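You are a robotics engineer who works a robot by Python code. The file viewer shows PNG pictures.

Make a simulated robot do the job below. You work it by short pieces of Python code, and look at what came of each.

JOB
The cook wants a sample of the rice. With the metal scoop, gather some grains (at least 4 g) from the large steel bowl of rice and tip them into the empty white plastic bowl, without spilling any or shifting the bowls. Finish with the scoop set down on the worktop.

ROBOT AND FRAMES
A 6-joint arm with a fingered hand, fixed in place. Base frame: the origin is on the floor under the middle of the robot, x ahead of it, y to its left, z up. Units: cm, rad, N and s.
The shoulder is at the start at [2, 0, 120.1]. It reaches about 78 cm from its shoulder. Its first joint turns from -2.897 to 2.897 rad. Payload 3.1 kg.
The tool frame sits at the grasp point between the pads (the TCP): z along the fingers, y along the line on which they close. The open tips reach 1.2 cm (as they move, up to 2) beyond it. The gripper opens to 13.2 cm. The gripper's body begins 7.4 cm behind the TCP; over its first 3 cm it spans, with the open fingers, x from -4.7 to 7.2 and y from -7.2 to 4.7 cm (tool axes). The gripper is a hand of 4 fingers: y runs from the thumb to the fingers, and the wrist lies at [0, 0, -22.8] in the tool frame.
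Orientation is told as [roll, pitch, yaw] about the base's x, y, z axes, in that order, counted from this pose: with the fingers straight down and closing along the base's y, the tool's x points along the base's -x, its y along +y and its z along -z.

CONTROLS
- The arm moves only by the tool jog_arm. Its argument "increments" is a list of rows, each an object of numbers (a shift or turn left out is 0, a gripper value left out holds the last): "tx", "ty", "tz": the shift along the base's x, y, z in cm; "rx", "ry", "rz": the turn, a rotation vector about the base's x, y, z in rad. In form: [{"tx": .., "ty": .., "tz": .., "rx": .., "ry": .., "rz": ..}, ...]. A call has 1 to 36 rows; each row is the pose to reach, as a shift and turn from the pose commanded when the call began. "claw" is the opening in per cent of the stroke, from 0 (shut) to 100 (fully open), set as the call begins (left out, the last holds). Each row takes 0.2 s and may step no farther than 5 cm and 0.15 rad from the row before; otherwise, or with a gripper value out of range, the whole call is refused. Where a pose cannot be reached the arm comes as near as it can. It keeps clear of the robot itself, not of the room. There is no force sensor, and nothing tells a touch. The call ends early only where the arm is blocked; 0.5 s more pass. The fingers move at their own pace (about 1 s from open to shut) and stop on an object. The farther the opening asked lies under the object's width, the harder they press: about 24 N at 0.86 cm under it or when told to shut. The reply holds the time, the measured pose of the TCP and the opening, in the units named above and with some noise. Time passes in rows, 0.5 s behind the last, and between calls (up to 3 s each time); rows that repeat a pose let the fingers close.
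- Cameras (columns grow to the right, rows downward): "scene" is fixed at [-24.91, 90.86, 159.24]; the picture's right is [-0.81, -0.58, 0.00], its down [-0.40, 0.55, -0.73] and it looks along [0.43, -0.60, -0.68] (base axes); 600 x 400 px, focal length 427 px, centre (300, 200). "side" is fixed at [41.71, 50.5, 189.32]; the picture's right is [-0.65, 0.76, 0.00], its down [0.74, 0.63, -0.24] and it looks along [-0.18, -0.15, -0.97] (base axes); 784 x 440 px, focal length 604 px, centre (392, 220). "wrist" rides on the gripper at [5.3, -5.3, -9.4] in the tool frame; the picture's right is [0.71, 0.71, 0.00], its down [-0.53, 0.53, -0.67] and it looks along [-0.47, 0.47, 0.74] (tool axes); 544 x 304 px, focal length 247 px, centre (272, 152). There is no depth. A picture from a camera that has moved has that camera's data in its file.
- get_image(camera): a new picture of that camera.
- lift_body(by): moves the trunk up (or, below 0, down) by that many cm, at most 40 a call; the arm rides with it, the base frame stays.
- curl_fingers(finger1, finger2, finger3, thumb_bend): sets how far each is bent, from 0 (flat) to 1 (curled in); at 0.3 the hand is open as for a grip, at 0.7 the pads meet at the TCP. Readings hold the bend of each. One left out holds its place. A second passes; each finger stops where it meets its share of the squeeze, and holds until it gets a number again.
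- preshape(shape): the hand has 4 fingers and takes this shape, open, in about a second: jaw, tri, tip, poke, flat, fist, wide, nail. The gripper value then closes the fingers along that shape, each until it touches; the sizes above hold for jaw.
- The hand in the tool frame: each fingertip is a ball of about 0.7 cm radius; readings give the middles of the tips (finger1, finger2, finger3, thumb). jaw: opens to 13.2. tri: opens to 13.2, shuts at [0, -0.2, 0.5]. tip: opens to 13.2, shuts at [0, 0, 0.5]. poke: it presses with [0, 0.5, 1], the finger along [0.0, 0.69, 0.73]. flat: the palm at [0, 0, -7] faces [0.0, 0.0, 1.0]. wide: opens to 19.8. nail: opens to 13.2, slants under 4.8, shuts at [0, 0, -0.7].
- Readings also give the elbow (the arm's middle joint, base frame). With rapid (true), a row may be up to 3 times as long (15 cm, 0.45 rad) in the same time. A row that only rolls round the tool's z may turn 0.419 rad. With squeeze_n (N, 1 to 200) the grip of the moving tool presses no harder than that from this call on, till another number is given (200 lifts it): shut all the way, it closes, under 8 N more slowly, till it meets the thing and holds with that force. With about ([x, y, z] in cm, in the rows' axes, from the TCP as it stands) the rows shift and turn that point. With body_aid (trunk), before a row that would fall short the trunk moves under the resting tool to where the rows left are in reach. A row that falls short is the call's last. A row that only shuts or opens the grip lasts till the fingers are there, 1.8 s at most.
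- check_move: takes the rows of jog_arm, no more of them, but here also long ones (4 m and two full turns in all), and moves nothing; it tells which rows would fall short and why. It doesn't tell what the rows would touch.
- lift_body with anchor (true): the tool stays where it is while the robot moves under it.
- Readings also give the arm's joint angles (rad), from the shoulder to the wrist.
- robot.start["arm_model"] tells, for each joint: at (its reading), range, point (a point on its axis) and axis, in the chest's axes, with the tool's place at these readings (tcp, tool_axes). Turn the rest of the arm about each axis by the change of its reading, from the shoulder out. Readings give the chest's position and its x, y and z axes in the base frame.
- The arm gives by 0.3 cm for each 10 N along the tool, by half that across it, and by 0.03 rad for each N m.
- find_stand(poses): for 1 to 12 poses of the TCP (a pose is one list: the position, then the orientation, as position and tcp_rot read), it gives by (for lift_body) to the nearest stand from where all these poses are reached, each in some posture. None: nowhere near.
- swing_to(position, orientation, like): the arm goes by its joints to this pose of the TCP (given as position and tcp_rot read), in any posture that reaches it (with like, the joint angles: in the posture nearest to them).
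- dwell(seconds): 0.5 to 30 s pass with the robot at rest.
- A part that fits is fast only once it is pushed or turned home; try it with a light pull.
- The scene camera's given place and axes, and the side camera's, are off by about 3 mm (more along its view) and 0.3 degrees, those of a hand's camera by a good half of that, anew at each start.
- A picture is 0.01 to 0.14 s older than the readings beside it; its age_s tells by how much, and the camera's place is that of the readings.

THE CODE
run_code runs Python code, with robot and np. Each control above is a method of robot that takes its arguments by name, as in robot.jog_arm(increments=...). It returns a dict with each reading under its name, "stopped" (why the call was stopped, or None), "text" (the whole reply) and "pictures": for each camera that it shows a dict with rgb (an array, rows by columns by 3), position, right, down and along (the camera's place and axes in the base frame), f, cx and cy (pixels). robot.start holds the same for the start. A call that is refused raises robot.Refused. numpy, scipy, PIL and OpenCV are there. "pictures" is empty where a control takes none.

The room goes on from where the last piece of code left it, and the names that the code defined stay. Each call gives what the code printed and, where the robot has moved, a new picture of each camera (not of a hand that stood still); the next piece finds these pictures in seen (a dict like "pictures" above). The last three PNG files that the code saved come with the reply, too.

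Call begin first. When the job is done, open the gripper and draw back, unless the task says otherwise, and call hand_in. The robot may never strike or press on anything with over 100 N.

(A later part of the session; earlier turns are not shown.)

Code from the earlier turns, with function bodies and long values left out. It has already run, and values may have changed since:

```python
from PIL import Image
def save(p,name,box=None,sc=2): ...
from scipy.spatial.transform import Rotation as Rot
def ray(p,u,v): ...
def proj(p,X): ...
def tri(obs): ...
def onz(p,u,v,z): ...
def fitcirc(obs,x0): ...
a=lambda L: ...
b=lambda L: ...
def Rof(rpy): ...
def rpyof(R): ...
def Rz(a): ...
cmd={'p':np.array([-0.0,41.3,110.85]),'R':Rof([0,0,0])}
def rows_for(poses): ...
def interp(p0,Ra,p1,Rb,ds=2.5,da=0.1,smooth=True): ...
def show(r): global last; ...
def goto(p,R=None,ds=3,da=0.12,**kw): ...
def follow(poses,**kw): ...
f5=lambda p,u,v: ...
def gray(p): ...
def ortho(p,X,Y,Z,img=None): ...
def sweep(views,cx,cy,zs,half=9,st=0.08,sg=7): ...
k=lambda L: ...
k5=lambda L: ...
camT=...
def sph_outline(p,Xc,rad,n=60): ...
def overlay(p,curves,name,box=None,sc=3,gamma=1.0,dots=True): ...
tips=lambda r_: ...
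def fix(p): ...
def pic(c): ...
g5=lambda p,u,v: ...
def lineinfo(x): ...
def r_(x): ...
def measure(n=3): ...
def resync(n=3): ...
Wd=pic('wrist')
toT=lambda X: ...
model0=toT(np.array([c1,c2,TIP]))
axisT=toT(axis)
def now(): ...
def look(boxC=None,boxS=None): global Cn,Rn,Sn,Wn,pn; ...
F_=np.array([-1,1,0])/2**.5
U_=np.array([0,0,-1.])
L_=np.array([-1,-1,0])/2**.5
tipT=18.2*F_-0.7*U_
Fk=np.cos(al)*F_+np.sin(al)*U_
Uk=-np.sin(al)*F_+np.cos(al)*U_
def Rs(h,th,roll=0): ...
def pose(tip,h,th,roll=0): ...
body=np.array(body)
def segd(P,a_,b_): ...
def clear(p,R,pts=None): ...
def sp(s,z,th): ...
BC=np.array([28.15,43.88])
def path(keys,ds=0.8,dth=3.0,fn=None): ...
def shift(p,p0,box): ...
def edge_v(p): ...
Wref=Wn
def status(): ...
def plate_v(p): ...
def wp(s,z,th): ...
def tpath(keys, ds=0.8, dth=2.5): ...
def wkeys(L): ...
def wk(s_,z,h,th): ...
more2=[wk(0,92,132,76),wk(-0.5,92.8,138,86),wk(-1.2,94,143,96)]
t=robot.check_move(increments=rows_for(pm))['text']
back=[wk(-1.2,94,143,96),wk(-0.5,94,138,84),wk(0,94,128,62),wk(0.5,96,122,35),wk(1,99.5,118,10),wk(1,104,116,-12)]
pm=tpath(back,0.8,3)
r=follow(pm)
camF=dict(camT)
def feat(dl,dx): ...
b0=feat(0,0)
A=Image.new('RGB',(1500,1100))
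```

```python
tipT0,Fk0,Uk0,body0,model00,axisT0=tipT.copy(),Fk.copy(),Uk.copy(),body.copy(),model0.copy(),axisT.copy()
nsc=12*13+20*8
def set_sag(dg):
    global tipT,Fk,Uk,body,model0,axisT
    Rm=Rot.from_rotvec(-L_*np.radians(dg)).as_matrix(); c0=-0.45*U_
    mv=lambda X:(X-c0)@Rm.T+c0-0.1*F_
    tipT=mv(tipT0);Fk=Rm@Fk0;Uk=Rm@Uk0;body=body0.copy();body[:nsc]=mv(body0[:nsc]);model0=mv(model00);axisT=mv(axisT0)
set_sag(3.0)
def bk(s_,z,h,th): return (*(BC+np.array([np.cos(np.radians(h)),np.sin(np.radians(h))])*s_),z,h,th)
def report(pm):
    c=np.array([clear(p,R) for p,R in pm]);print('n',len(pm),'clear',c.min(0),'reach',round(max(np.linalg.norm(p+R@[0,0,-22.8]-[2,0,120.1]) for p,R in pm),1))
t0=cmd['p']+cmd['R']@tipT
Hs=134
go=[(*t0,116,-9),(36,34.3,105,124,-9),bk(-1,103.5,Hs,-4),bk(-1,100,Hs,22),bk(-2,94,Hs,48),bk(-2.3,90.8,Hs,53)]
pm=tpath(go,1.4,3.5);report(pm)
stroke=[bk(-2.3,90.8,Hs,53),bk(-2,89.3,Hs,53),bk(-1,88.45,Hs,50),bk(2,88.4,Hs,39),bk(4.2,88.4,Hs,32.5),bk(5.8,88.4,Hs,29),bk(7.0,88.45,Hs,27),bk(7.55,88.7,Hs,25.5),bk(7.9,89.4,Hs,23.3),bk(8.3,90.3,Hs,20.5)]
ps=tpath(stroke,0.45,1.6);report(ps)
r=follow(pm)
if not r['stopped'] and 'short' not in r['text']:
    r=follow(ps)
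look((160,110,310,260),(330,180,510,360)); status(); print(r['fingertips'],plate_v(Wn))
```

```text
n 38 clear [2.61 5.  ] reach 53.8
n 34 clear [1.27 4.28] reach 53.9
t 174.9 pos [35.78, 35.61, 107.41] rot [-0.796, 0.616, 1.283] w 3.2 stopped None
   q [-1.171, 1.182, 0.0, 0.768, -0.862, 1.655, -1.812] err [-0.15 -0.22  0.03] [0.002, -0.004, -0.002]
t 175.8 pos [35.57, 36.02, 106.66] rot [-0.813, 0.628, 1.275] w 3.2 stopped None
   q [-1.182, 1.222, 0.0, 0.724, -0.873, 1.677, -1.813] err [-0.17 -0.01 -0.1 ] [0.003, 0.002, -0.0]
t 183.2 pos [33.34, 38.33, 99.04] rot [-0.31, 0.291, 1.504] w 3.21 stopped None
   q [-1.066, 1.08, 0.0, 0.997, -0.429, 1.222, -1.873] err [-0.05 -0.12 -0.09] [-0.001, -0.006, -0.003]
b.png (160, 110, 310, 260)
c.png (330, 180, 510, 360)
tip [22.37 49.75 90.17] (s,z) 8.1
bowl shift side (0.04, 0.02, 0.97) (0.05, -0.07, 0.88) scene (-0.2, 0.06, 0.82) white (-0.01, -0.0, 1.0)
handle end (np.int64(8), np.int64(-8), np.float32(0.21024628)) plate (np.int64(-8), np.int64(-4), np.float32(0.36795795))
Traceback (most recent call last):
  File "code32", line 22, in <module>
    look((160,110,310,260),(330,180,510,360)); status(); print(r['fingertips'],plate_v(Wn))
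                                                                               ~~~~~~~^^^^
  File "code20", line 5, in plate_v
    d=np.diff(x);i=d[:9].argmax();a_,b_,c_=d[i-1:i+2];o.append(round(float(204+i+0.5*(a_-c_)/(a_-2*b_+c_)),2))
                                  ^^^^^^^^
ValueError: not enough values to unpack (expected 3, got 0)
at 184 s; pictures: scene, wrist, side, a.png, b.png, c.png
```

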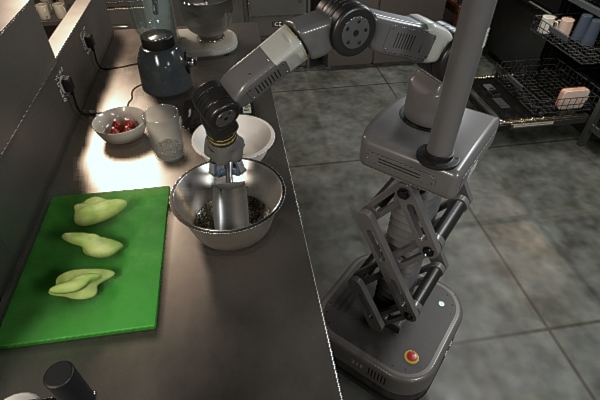

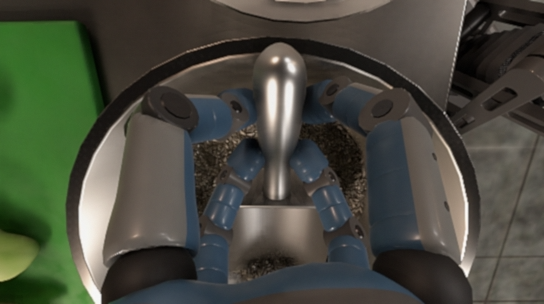

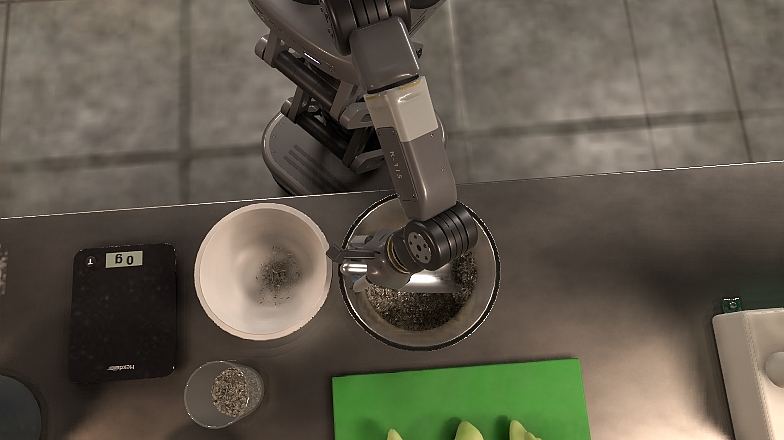

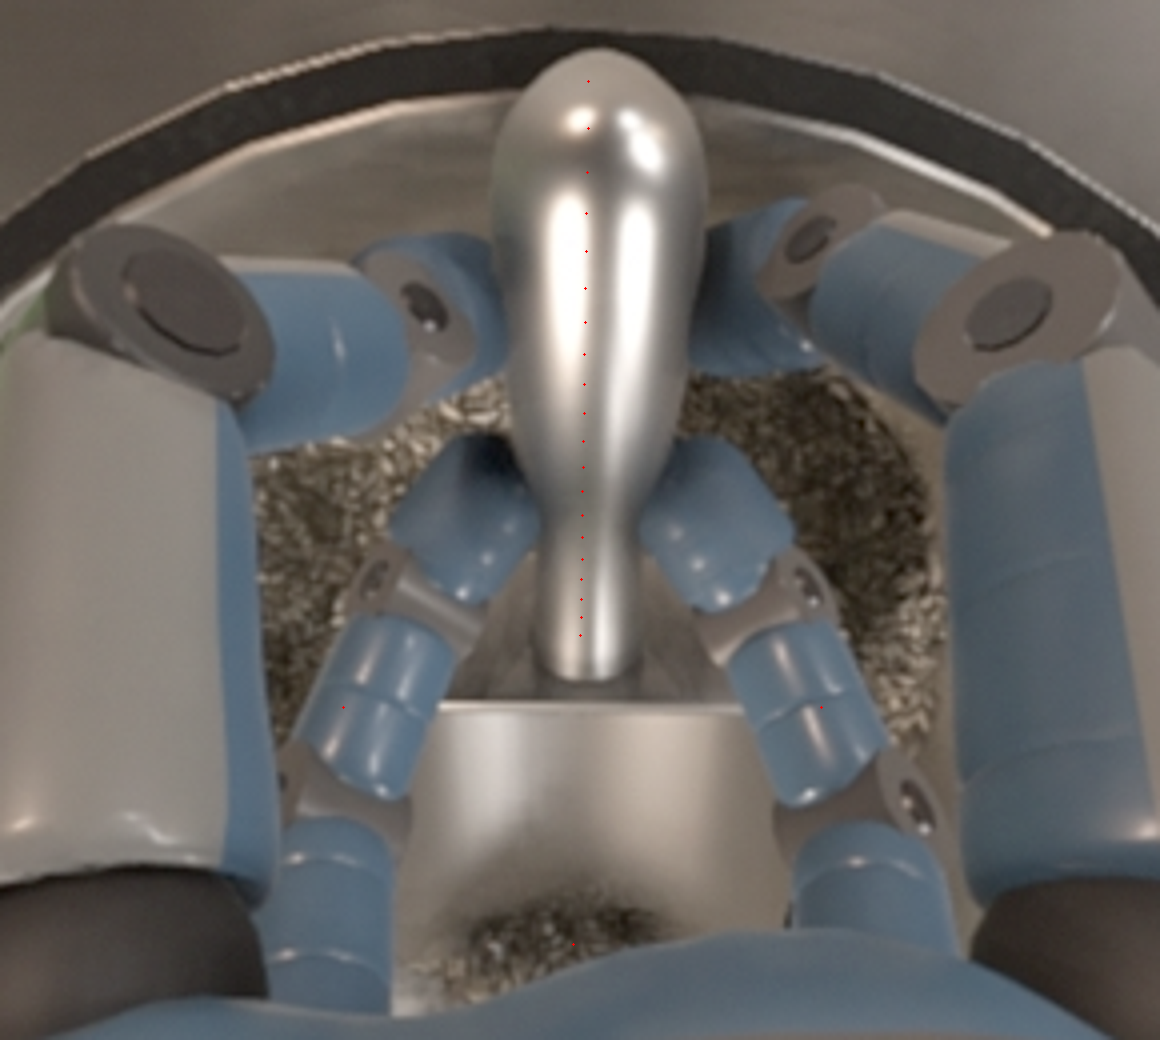

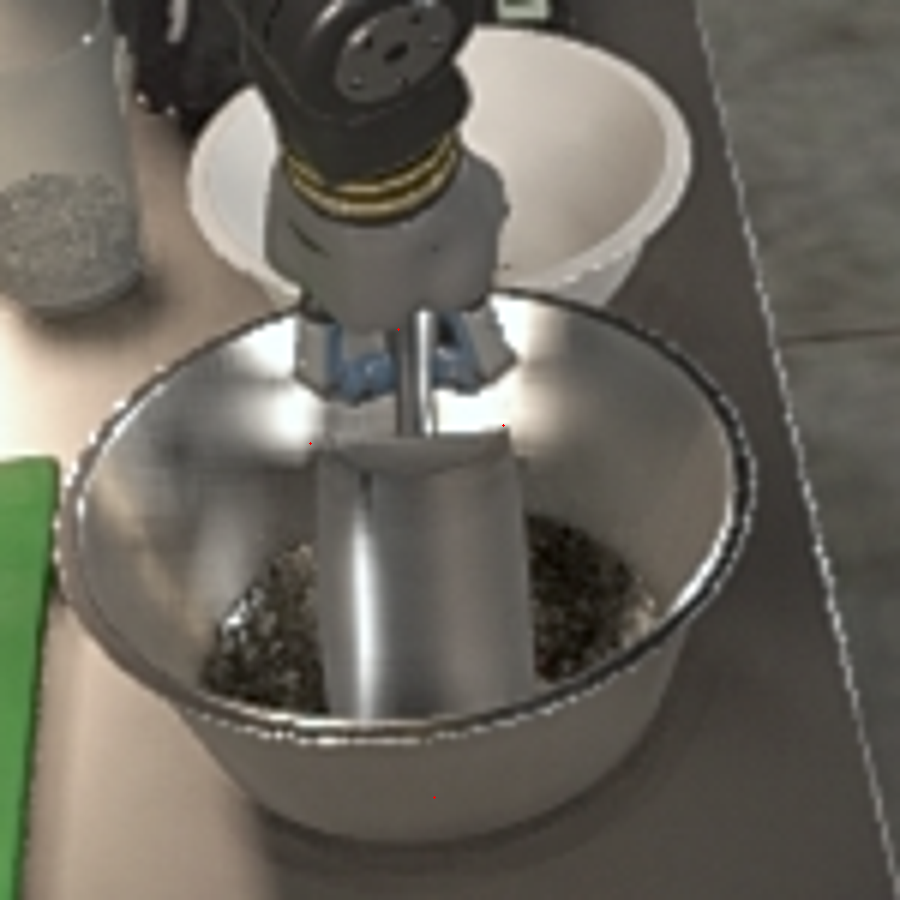

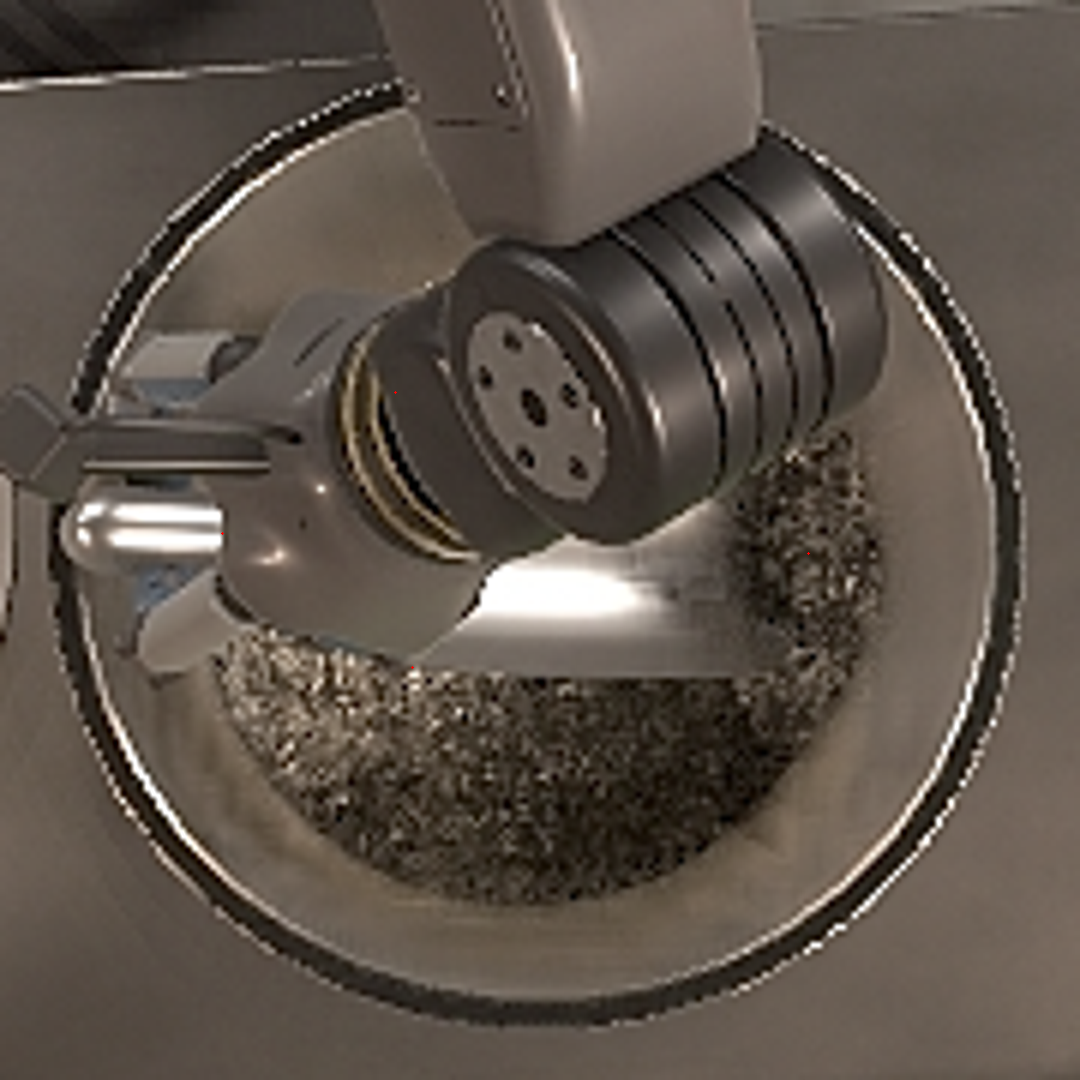

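```python
set_sag(5.0)
def cur_key():
    t0=cmd['p']+cmd['R']@tipT; fw=cmd['R']@Fk
    return (*t0,np.degrees(np.arctan2(fw[1],fw[0])),np.degrees(-np.arcsin(fw[2])))
k0=cur_key();print(np.array(k0),np.hypot(*(np.array(k0[:2])-BC)))
rise=[k0,bk(8.4,90.5,Hs,20.3),bk(9.0,92,Hs,15.5),bk(9.5,93.5,Hs,10.8),bk(9.8,95,Hs,6.2),bk(9.7,97.5,Hs,-0.5),bk(8.8,101,Hs,-8.5),bk(7.3,104.5,Hs,-15),bk(5.8,108,Hs,-23),bk(4.5,112,Hs,-33)]
pm=tpath(rise,0.6,1.8);report(pm)
r=follow(pm)
look((160,100,310,250),(330,180,510,360)); print(r['fingertips'])
```

```text
[ 22.6   49.63  89.74 134.    22.5 ] 7.995027434099635
n 44 clear [0.8  3.43] reach 51.5
t 195.0 pos [36.26, 35.2, 103.56] rot [0.301, -0.28, 1.507] w 3.16 stopped None
   q [-0.616, 0.922, 0.0, 1.124, 0.433, 1.196, -2.686] err [-0.13 -0.15 -0.09] [-0.002, 0.006, -0.002]
t 197.2 pos [36.42, 35.1, 104.38] rot [0.408, -0.377, 1.473] w 3.19 stopped None
   q [-0.553, 0.951, 0.0, 1.091, 0.564, 1.276, -2.787] err [-0.09 -0.12 -0.13] [-0.003, -0.002, -0.001]
b.png (160, 100, 310, 250)
c.png (330, 180, 510, 360)
[[2.15, 0.05, 0.38], [0.02, 1.74, 0.29], [-1.59, -0.03, 0.36], [0.0, -1.92, 0.32]]
at 198 s; pictures: scene, wrist, side, a.png, b.png, c.png
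```

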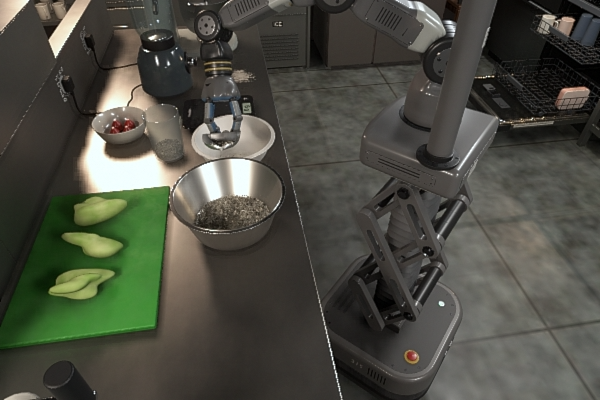

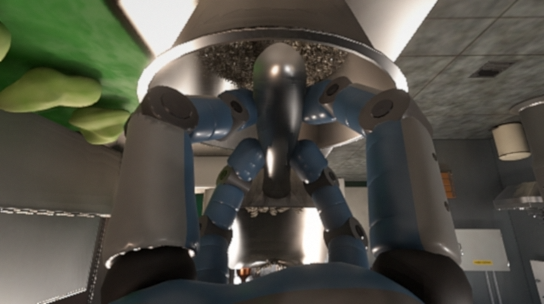

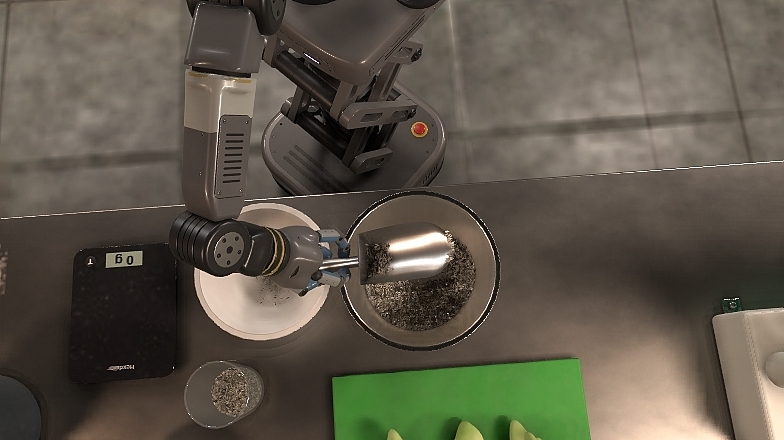

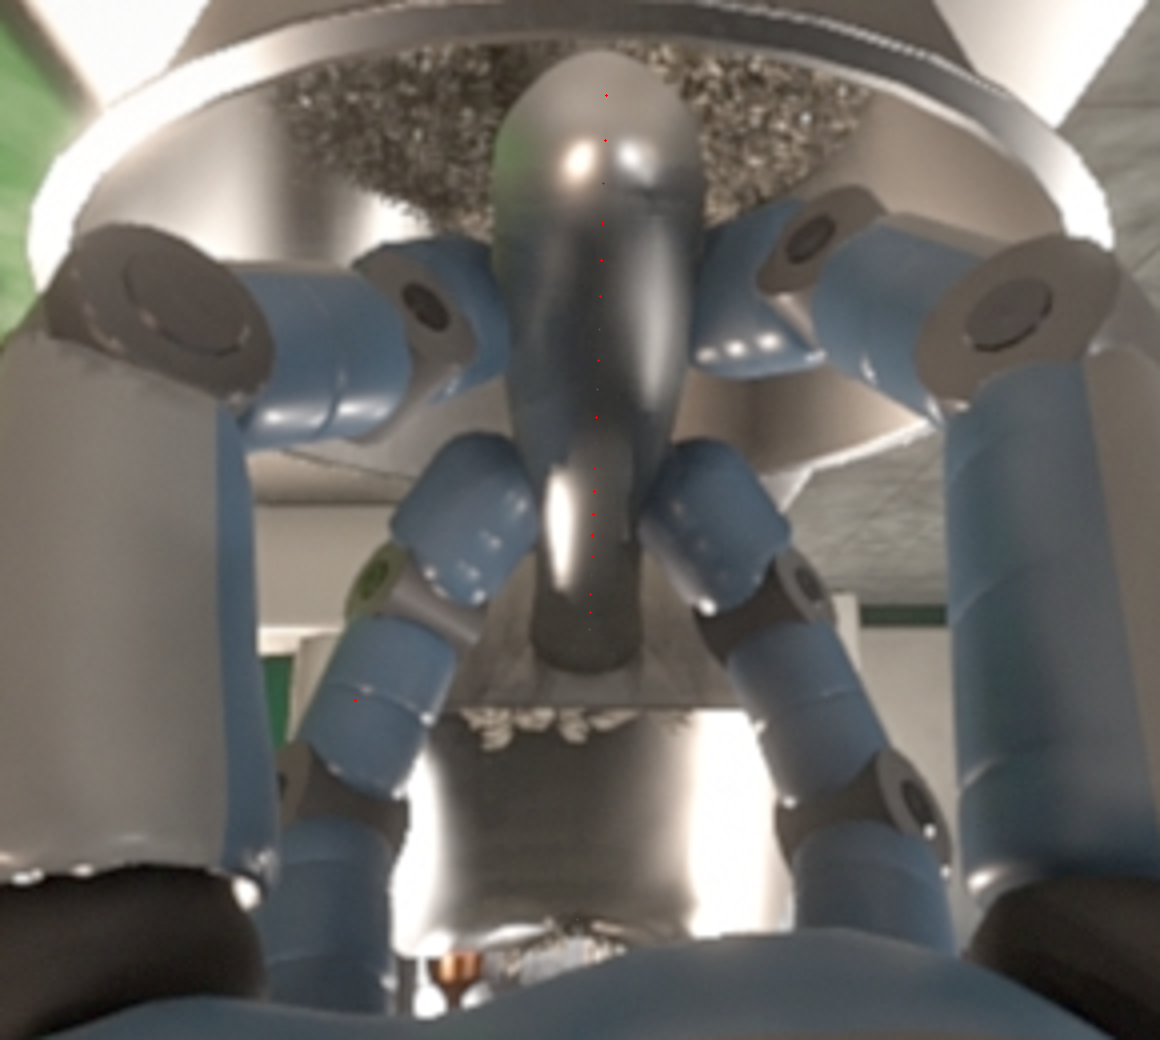

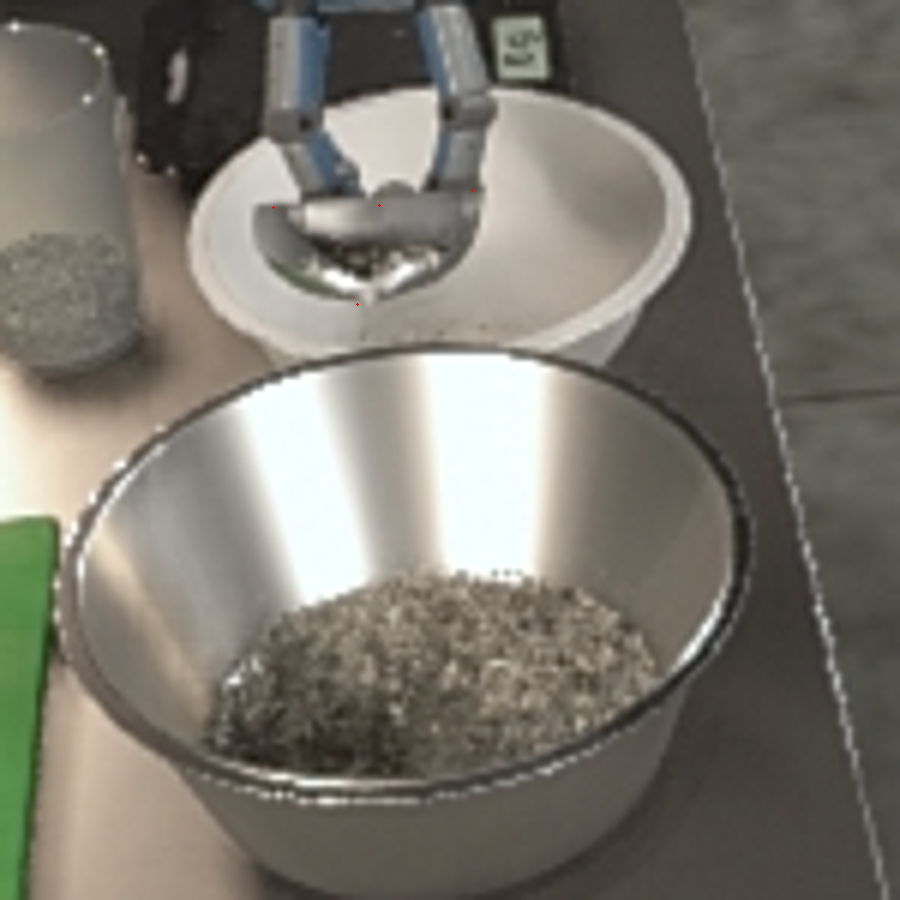

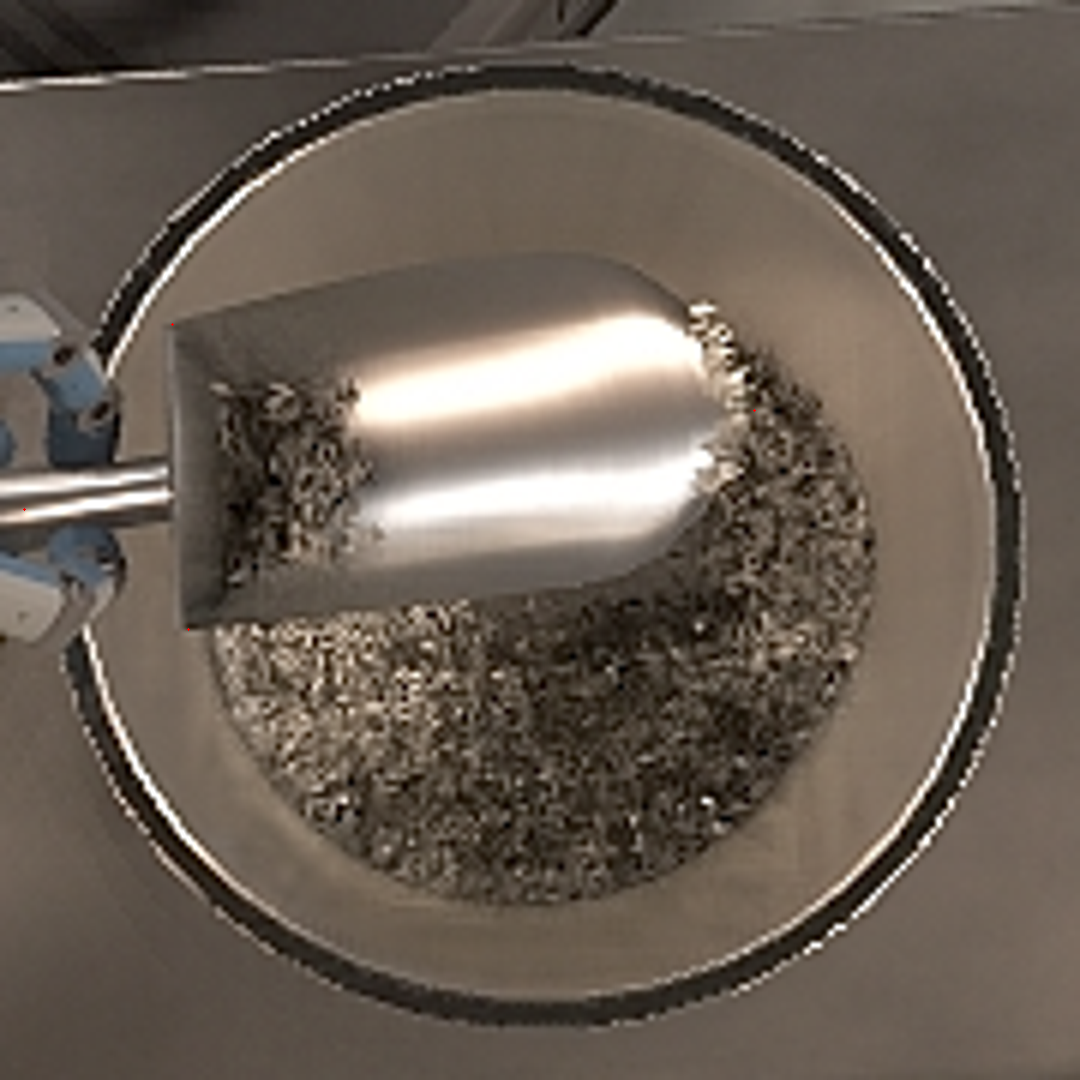

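```python
set_sag(4.5)
def ok(r): return (not r['stopped']) and ('short' not in r['text'])
def carry_dump():
    k0=cur_key()
    c=[k0,(28.5,43.5,110,130,-27),(36,34.3,109,120,-24),wk(1,107,110,-20),wk(1,102,110,-9),wk(1,98.5,110,3),wk(1,95.2,111,16),wk(0.3,92.8,113,30)]
    d=[c[-1],wk(-0.5,91.8,116,43),wk(-0.7,91.8,121,56),wk(-0.3,92,131,72),wk(-0.6,93.2,138,84),wk(-1.2,94.6,143,95)]
    p1=tpath(c,1.1,2.6);p2=tpath(d,0.5,2.2);report(p1);report(p2)
    print('min wrist z',min((p+R@[0,0,-22.8])[2] for p,R in p2))
    r=follow(p1)
    if ok(r): r=follow(p2)
    return r
r=carry_dump()
look((170,80,300,230),(180,160,360,350)); print(r['fingertips'])
```

```text
n 50 clear [4.1  2.16] reach 50.5
n 34 clear [9.04 2.29] reach 50.0
min wrist z 109.49906380592203
t 206.1 pos [49.56, 9.13, 101.86] rot [-0.015, 0.009, 1.131] w 3.18 stopped None
   q [-0.195, 0.859, 0.0, 1.237, -0.016, 1.038, -2.501] err [-0.05 -0.16 -0.22] [0.003, -0.003, -0.003]
t 209.4 pos [49.0, 12.38, 104.04] rot [-0.412, 0.383, 1.1] w 3.22 stopped None
   q [-0.504, 0.892, 0.0, 1.227, -0.607, 1.166, -1.963] err [-0.22 -0.1  -0.09] [0.001, 0.002, -0.006]
t 216.7 pos [41.23, 26.92, 112.01] rot [-1.733, 0.777, 0.805] w 3.22 stopped None
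   q [-1.089, 1.131, 0.0, 1.344, -1.51, 1.766, -1.452] err [-0.11 -0.18 -0.23] [0.004, 0.003, -0.006]
b.png (170, 80, 300, 230)
c.png (180, 160, 360, 350)
[[2.15, 0.05, 0.38], [0.02, 1.74, 0.29], [-1.59, -0.03, 0.36], [0.0, -1.92, 0.32]]
at 218 s; pictures: scene, wrist, side, a.png, b.png, c.png
```

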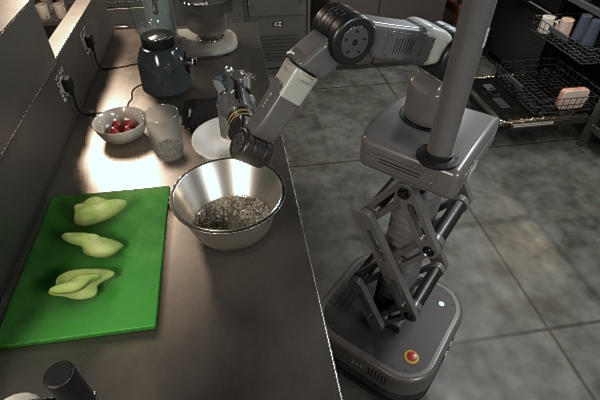

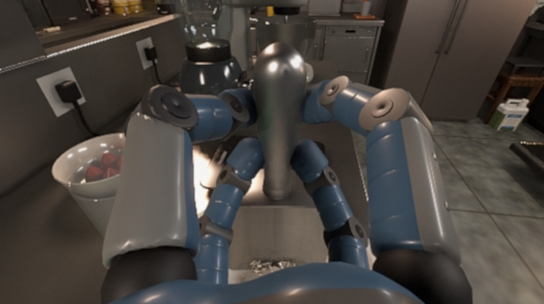

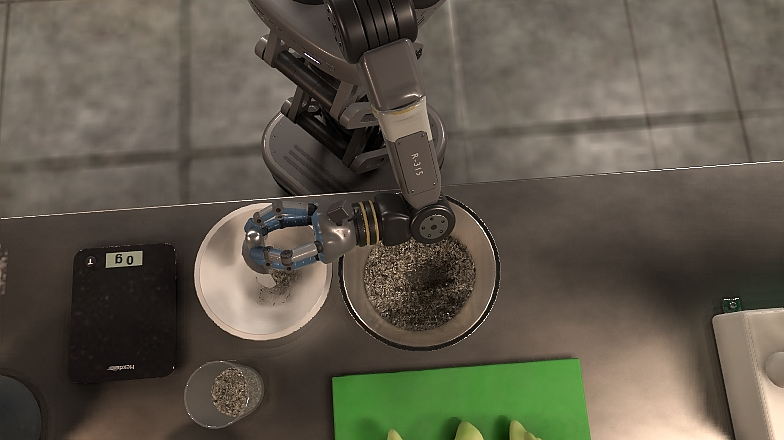

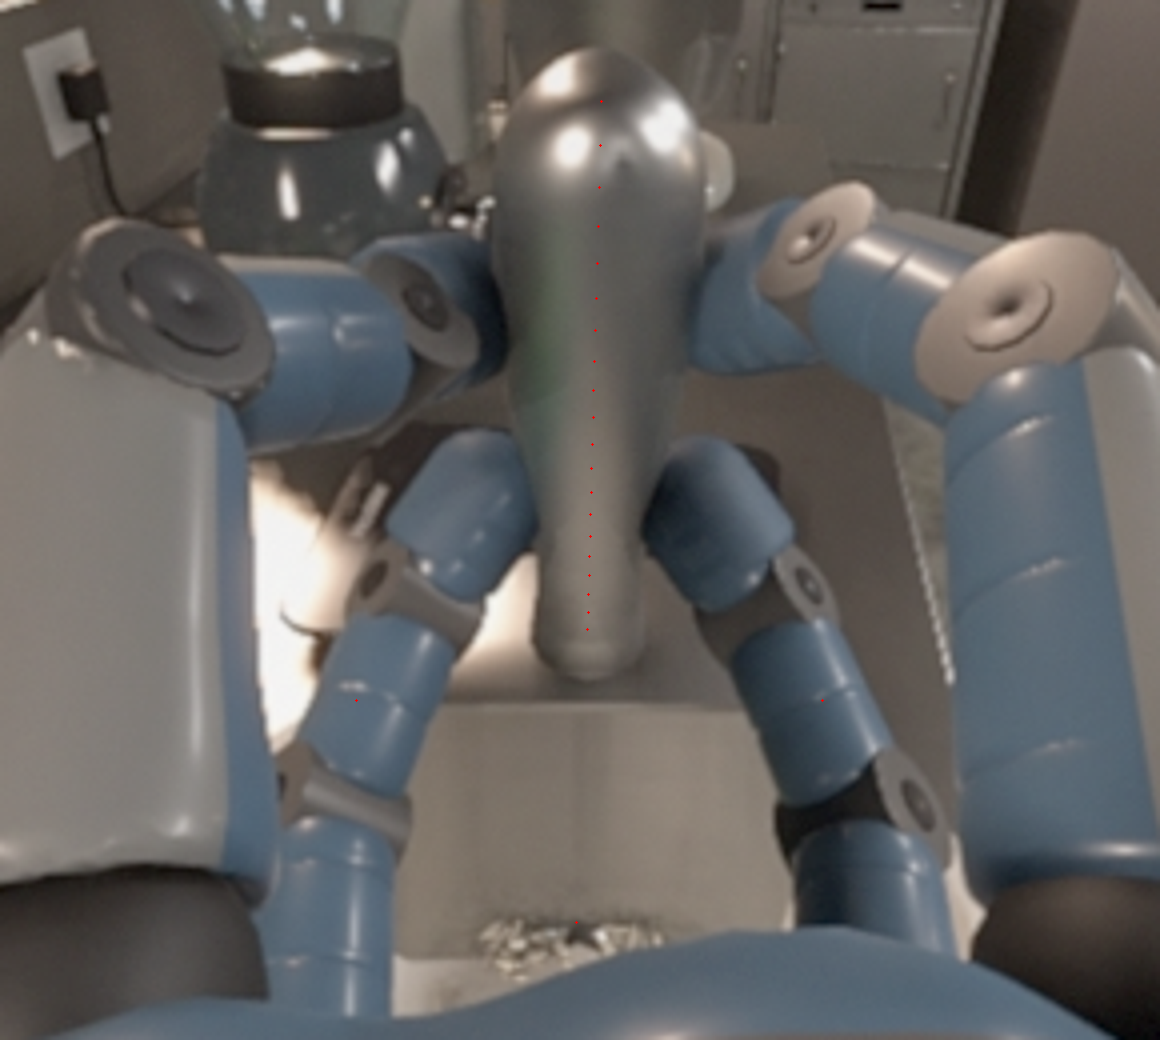

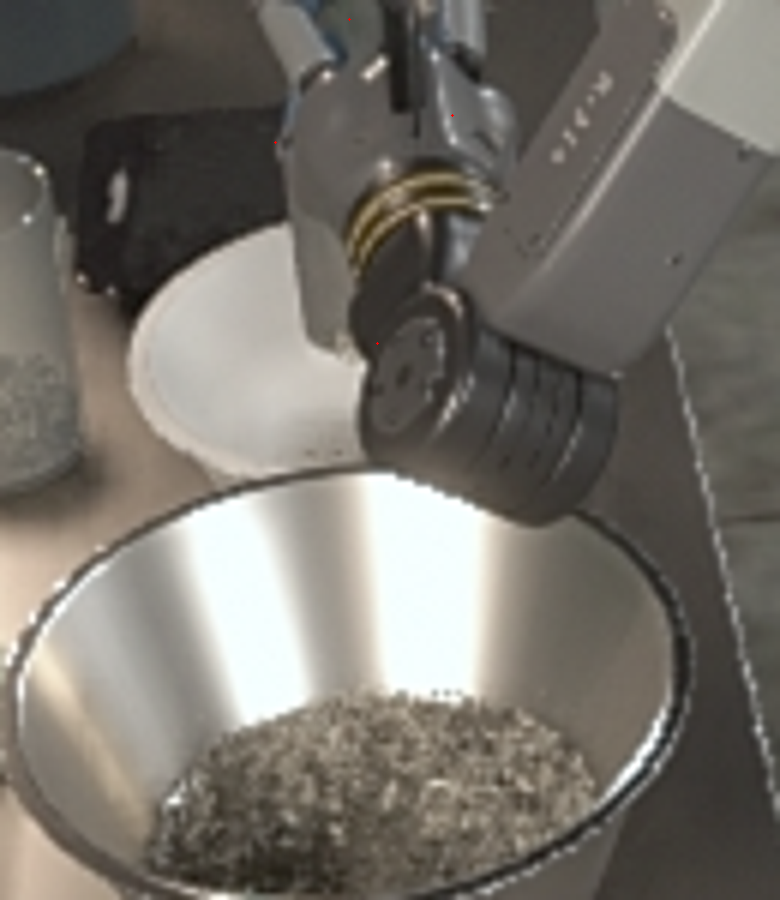

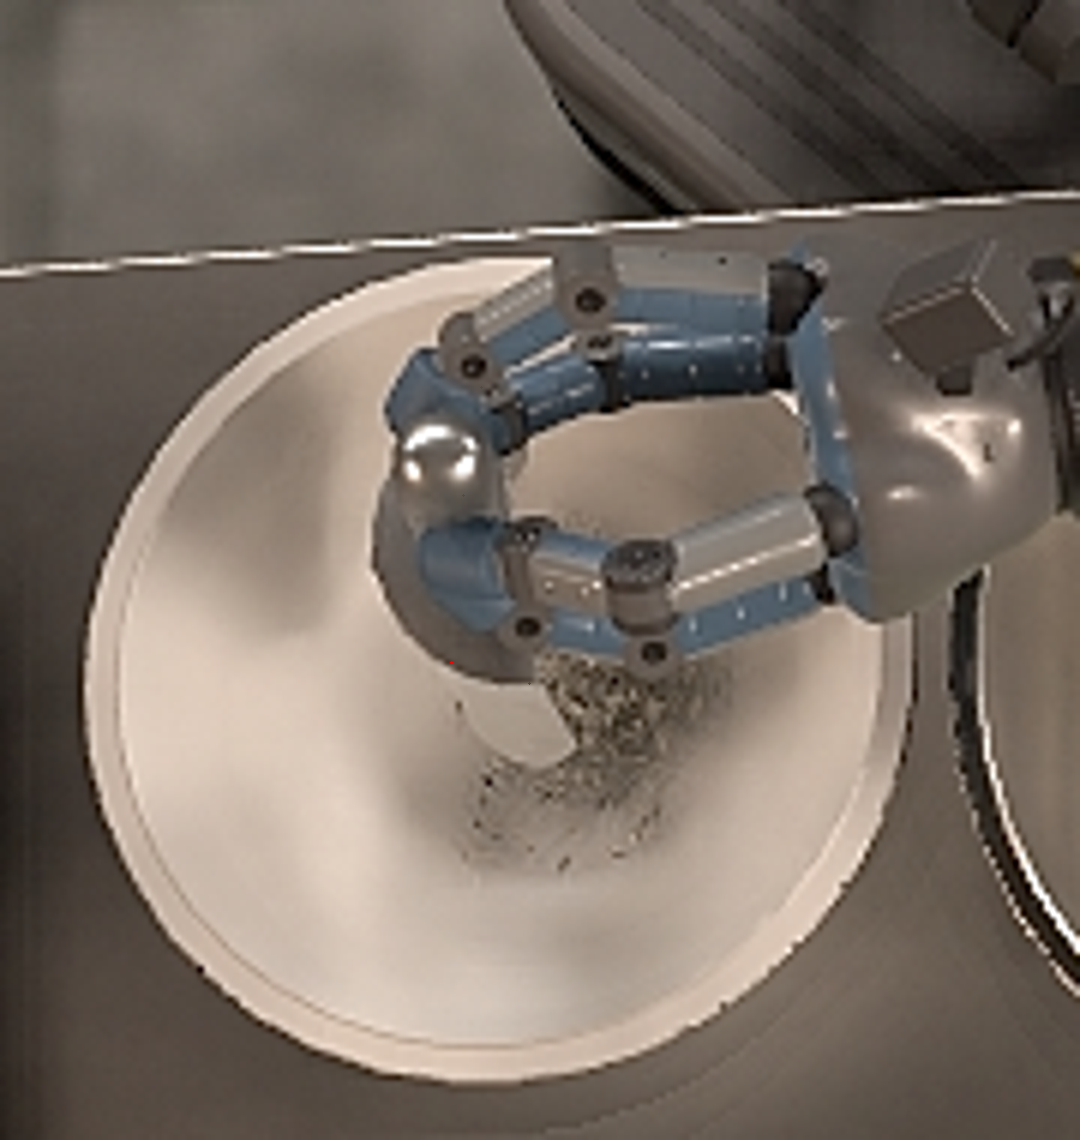

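```python
k0=cur_key()
r=follow(tpath([k0,wk(-1.5,94.8,145,101)],0.5,1.5)); print((cmd['p']+cmd['R']@[0,0,-22.8]))
p0,Rr=cmd['p'].copy(),cmd['R'].copy(); hz=np.array([np.cos(np.radians(145)),np.sin(np.radians(145)),0])
Wb4=pic('wrist')
r=follow([(p0+hz*a_,Rr) for a_ in (0.5,-0.7,0.7,-0.7,0.7,-0.7,0.7,-0.5,0)])
Waf=pic('wrist')
back=[cur_key(),wk(-0.5,94.3,138,84),wk(0,94,128,62),wk(0.5,96,122,35),wk(1,99.5,118,10),wk(0,103.5,114,-9)]
pm=tpath(back,1.0,3.6);report(pm)
r=follow(pm)
look((170,80,300,200),(180,160,360,350)); print(r['fingertips'])
A=Image.new('RGB',(1500,900))
for i,p in enumerate((Wb4,Waf,Wn)):
    A.paste(Image.fromarray(p['rgb']).crop((225,195,325,285)).resize((500,450),Image.BICUBIC),(500*i,0))
A.paste(Image.fromarray(Sn['rgb']).crop((215,235,315,315)).resize((562,450),Image.BICUBIC),(0,450))
A.save('a.png')
```

```text
Traceback (most recent call last):
  File "code35", line 3, in <module>
    r=follow(tpath([k0,wk(-1.5,94.8,145,101)],0.5,1.5)); print((cmd['p']+cmd['R']@[0,0,-22.8]))
  File "code4", line 5, in follow
    r=robot.jog_arm(increments=rows_for(ch),**kw)
Refused: row 1 steps farther than a row can; nothing moved
at 218 s; pictures: scene, wrist, side
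```

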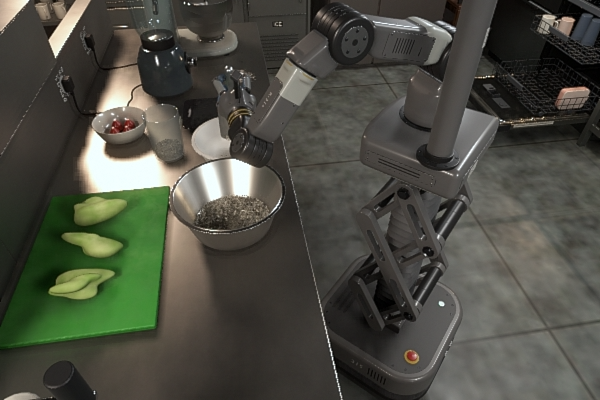

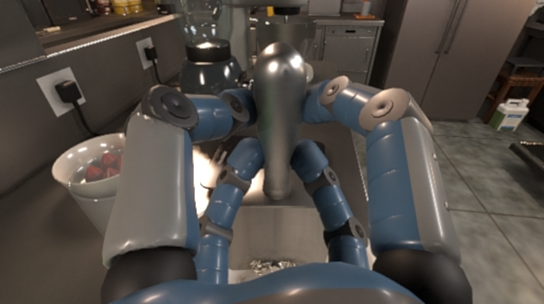

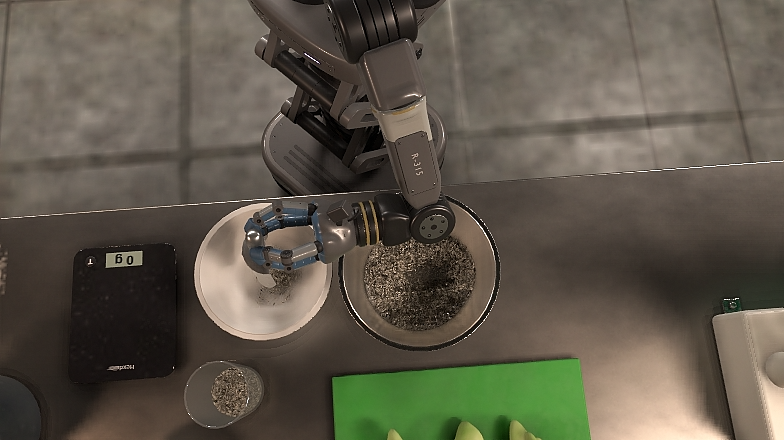

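```python
def cur_key():
    t0=cmd['p']+cmd['R']@tipT; fw=cmd['R']@Fk; rt=cmd['R']@L_
    h=np.arctan2(rt[0],-rt[1]); hz=np.array([np.cos(h),np.sin(h),0])
    return (*t0,np.degrees(h),np.degrees(np.arctan2(-fw[2],fw@hz)))
k0=cur_key(); print(np.array(k0))
assert abs(k0[3]-143)<1 and abs(k0[4]-95)<1
r=follow(tpath([k0,wk(-1.5,94.9,145,101)],0.5,1.5)); print((cmd['p']+cmd['R']@[0,0,-22.8]))
p0,Rr=cmd['p'].copy(),cmd['R'].copy(); hz=np.array([np.cos(np.radians(145)),np.sin(np.radians(145)),0])
Wb4=pic('wrist')
r=follow([(p0+hz*a_,Rr) for a_ in (0.5,-0.7,0.7,-0.7,0.7,-0.7,0.7,-0.5,0)])
Waf=pic('wrist')
back=[cur_key(),wk(-0.5,94.3,138,84),wk(0,94,128,62),wk(0.5,96,122,35),wk(1,99.5,118,10),wk(0,103.5,114,-9)]
pm=tpath(back,1.0,3.6);report(pm)
r=follow(pm)
look((170,80,300,200),(180,160,360,350)); print(r['fingertips'])
A=Image.new('RGB',(1500,900))
for i,p in enumerate((Wb4,Waf,Wn)):
    A.paste(Image.fromarray(p['rgb']).crop((225,195,325,285)).resize((500,450),Image.BICUBIC),(500*i,0))
A.paste(Image.fromarray(Sn['rgb']).crop((215,235,315,315)).resize((562,450),Image.BICUBIC),(0,450))
A.save('a.png')
```

```text
[ 44.76  24.53  94.6  143.    95.  ]
t 219.8 pos [39.86, 27.8, 111.82] rot [-1.882, 0.759, 0.742] w 3.19 stopped None
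   q [-1.119, 1.185, 0.0, 1.354, -1.567, 1.845, -1.401] err [-0.17 -0.09 -0.17] [0.002, -0.0, 0.0]
[ 21.83  40.63 106.9 ]
t 222.1 pos [39.89, 27.77, 111.89] rot [-1.88, 0.759, 0.742] w 3.24 stopped None
   q [-1.121, 1.185, 0.0, 1.351, -1.567, 1.845, -1.405] err [-0.14 -0.12 -0.1 ] [0.003, 0.001, -0.001]
n 35 clear [8.78 5.3 ] reach 51.0
t 229.7 pos [51.03, 8.57, 103.14] rot [0.088, -0.088, 1.197] w 3.21 stopped None
   q [-0.117, 0.937, 0.0, 1.044, 0.129, 1.196, -2.705] err [-0.15 -0.1  -0.24] [0.001, -0.0, -0.003]
b.png (170, 80, 300, 200)
c.png (180, 160, 360, 350)
[[2.15, 0.05, 0.38], [0.02, 1.74, 0.29], [-1.59, -0.03, 0.36], [0.0, -1.92, 0.32]]
at 231 s; pictures: scene, wrist, side, b.png, c.png, a.png
```

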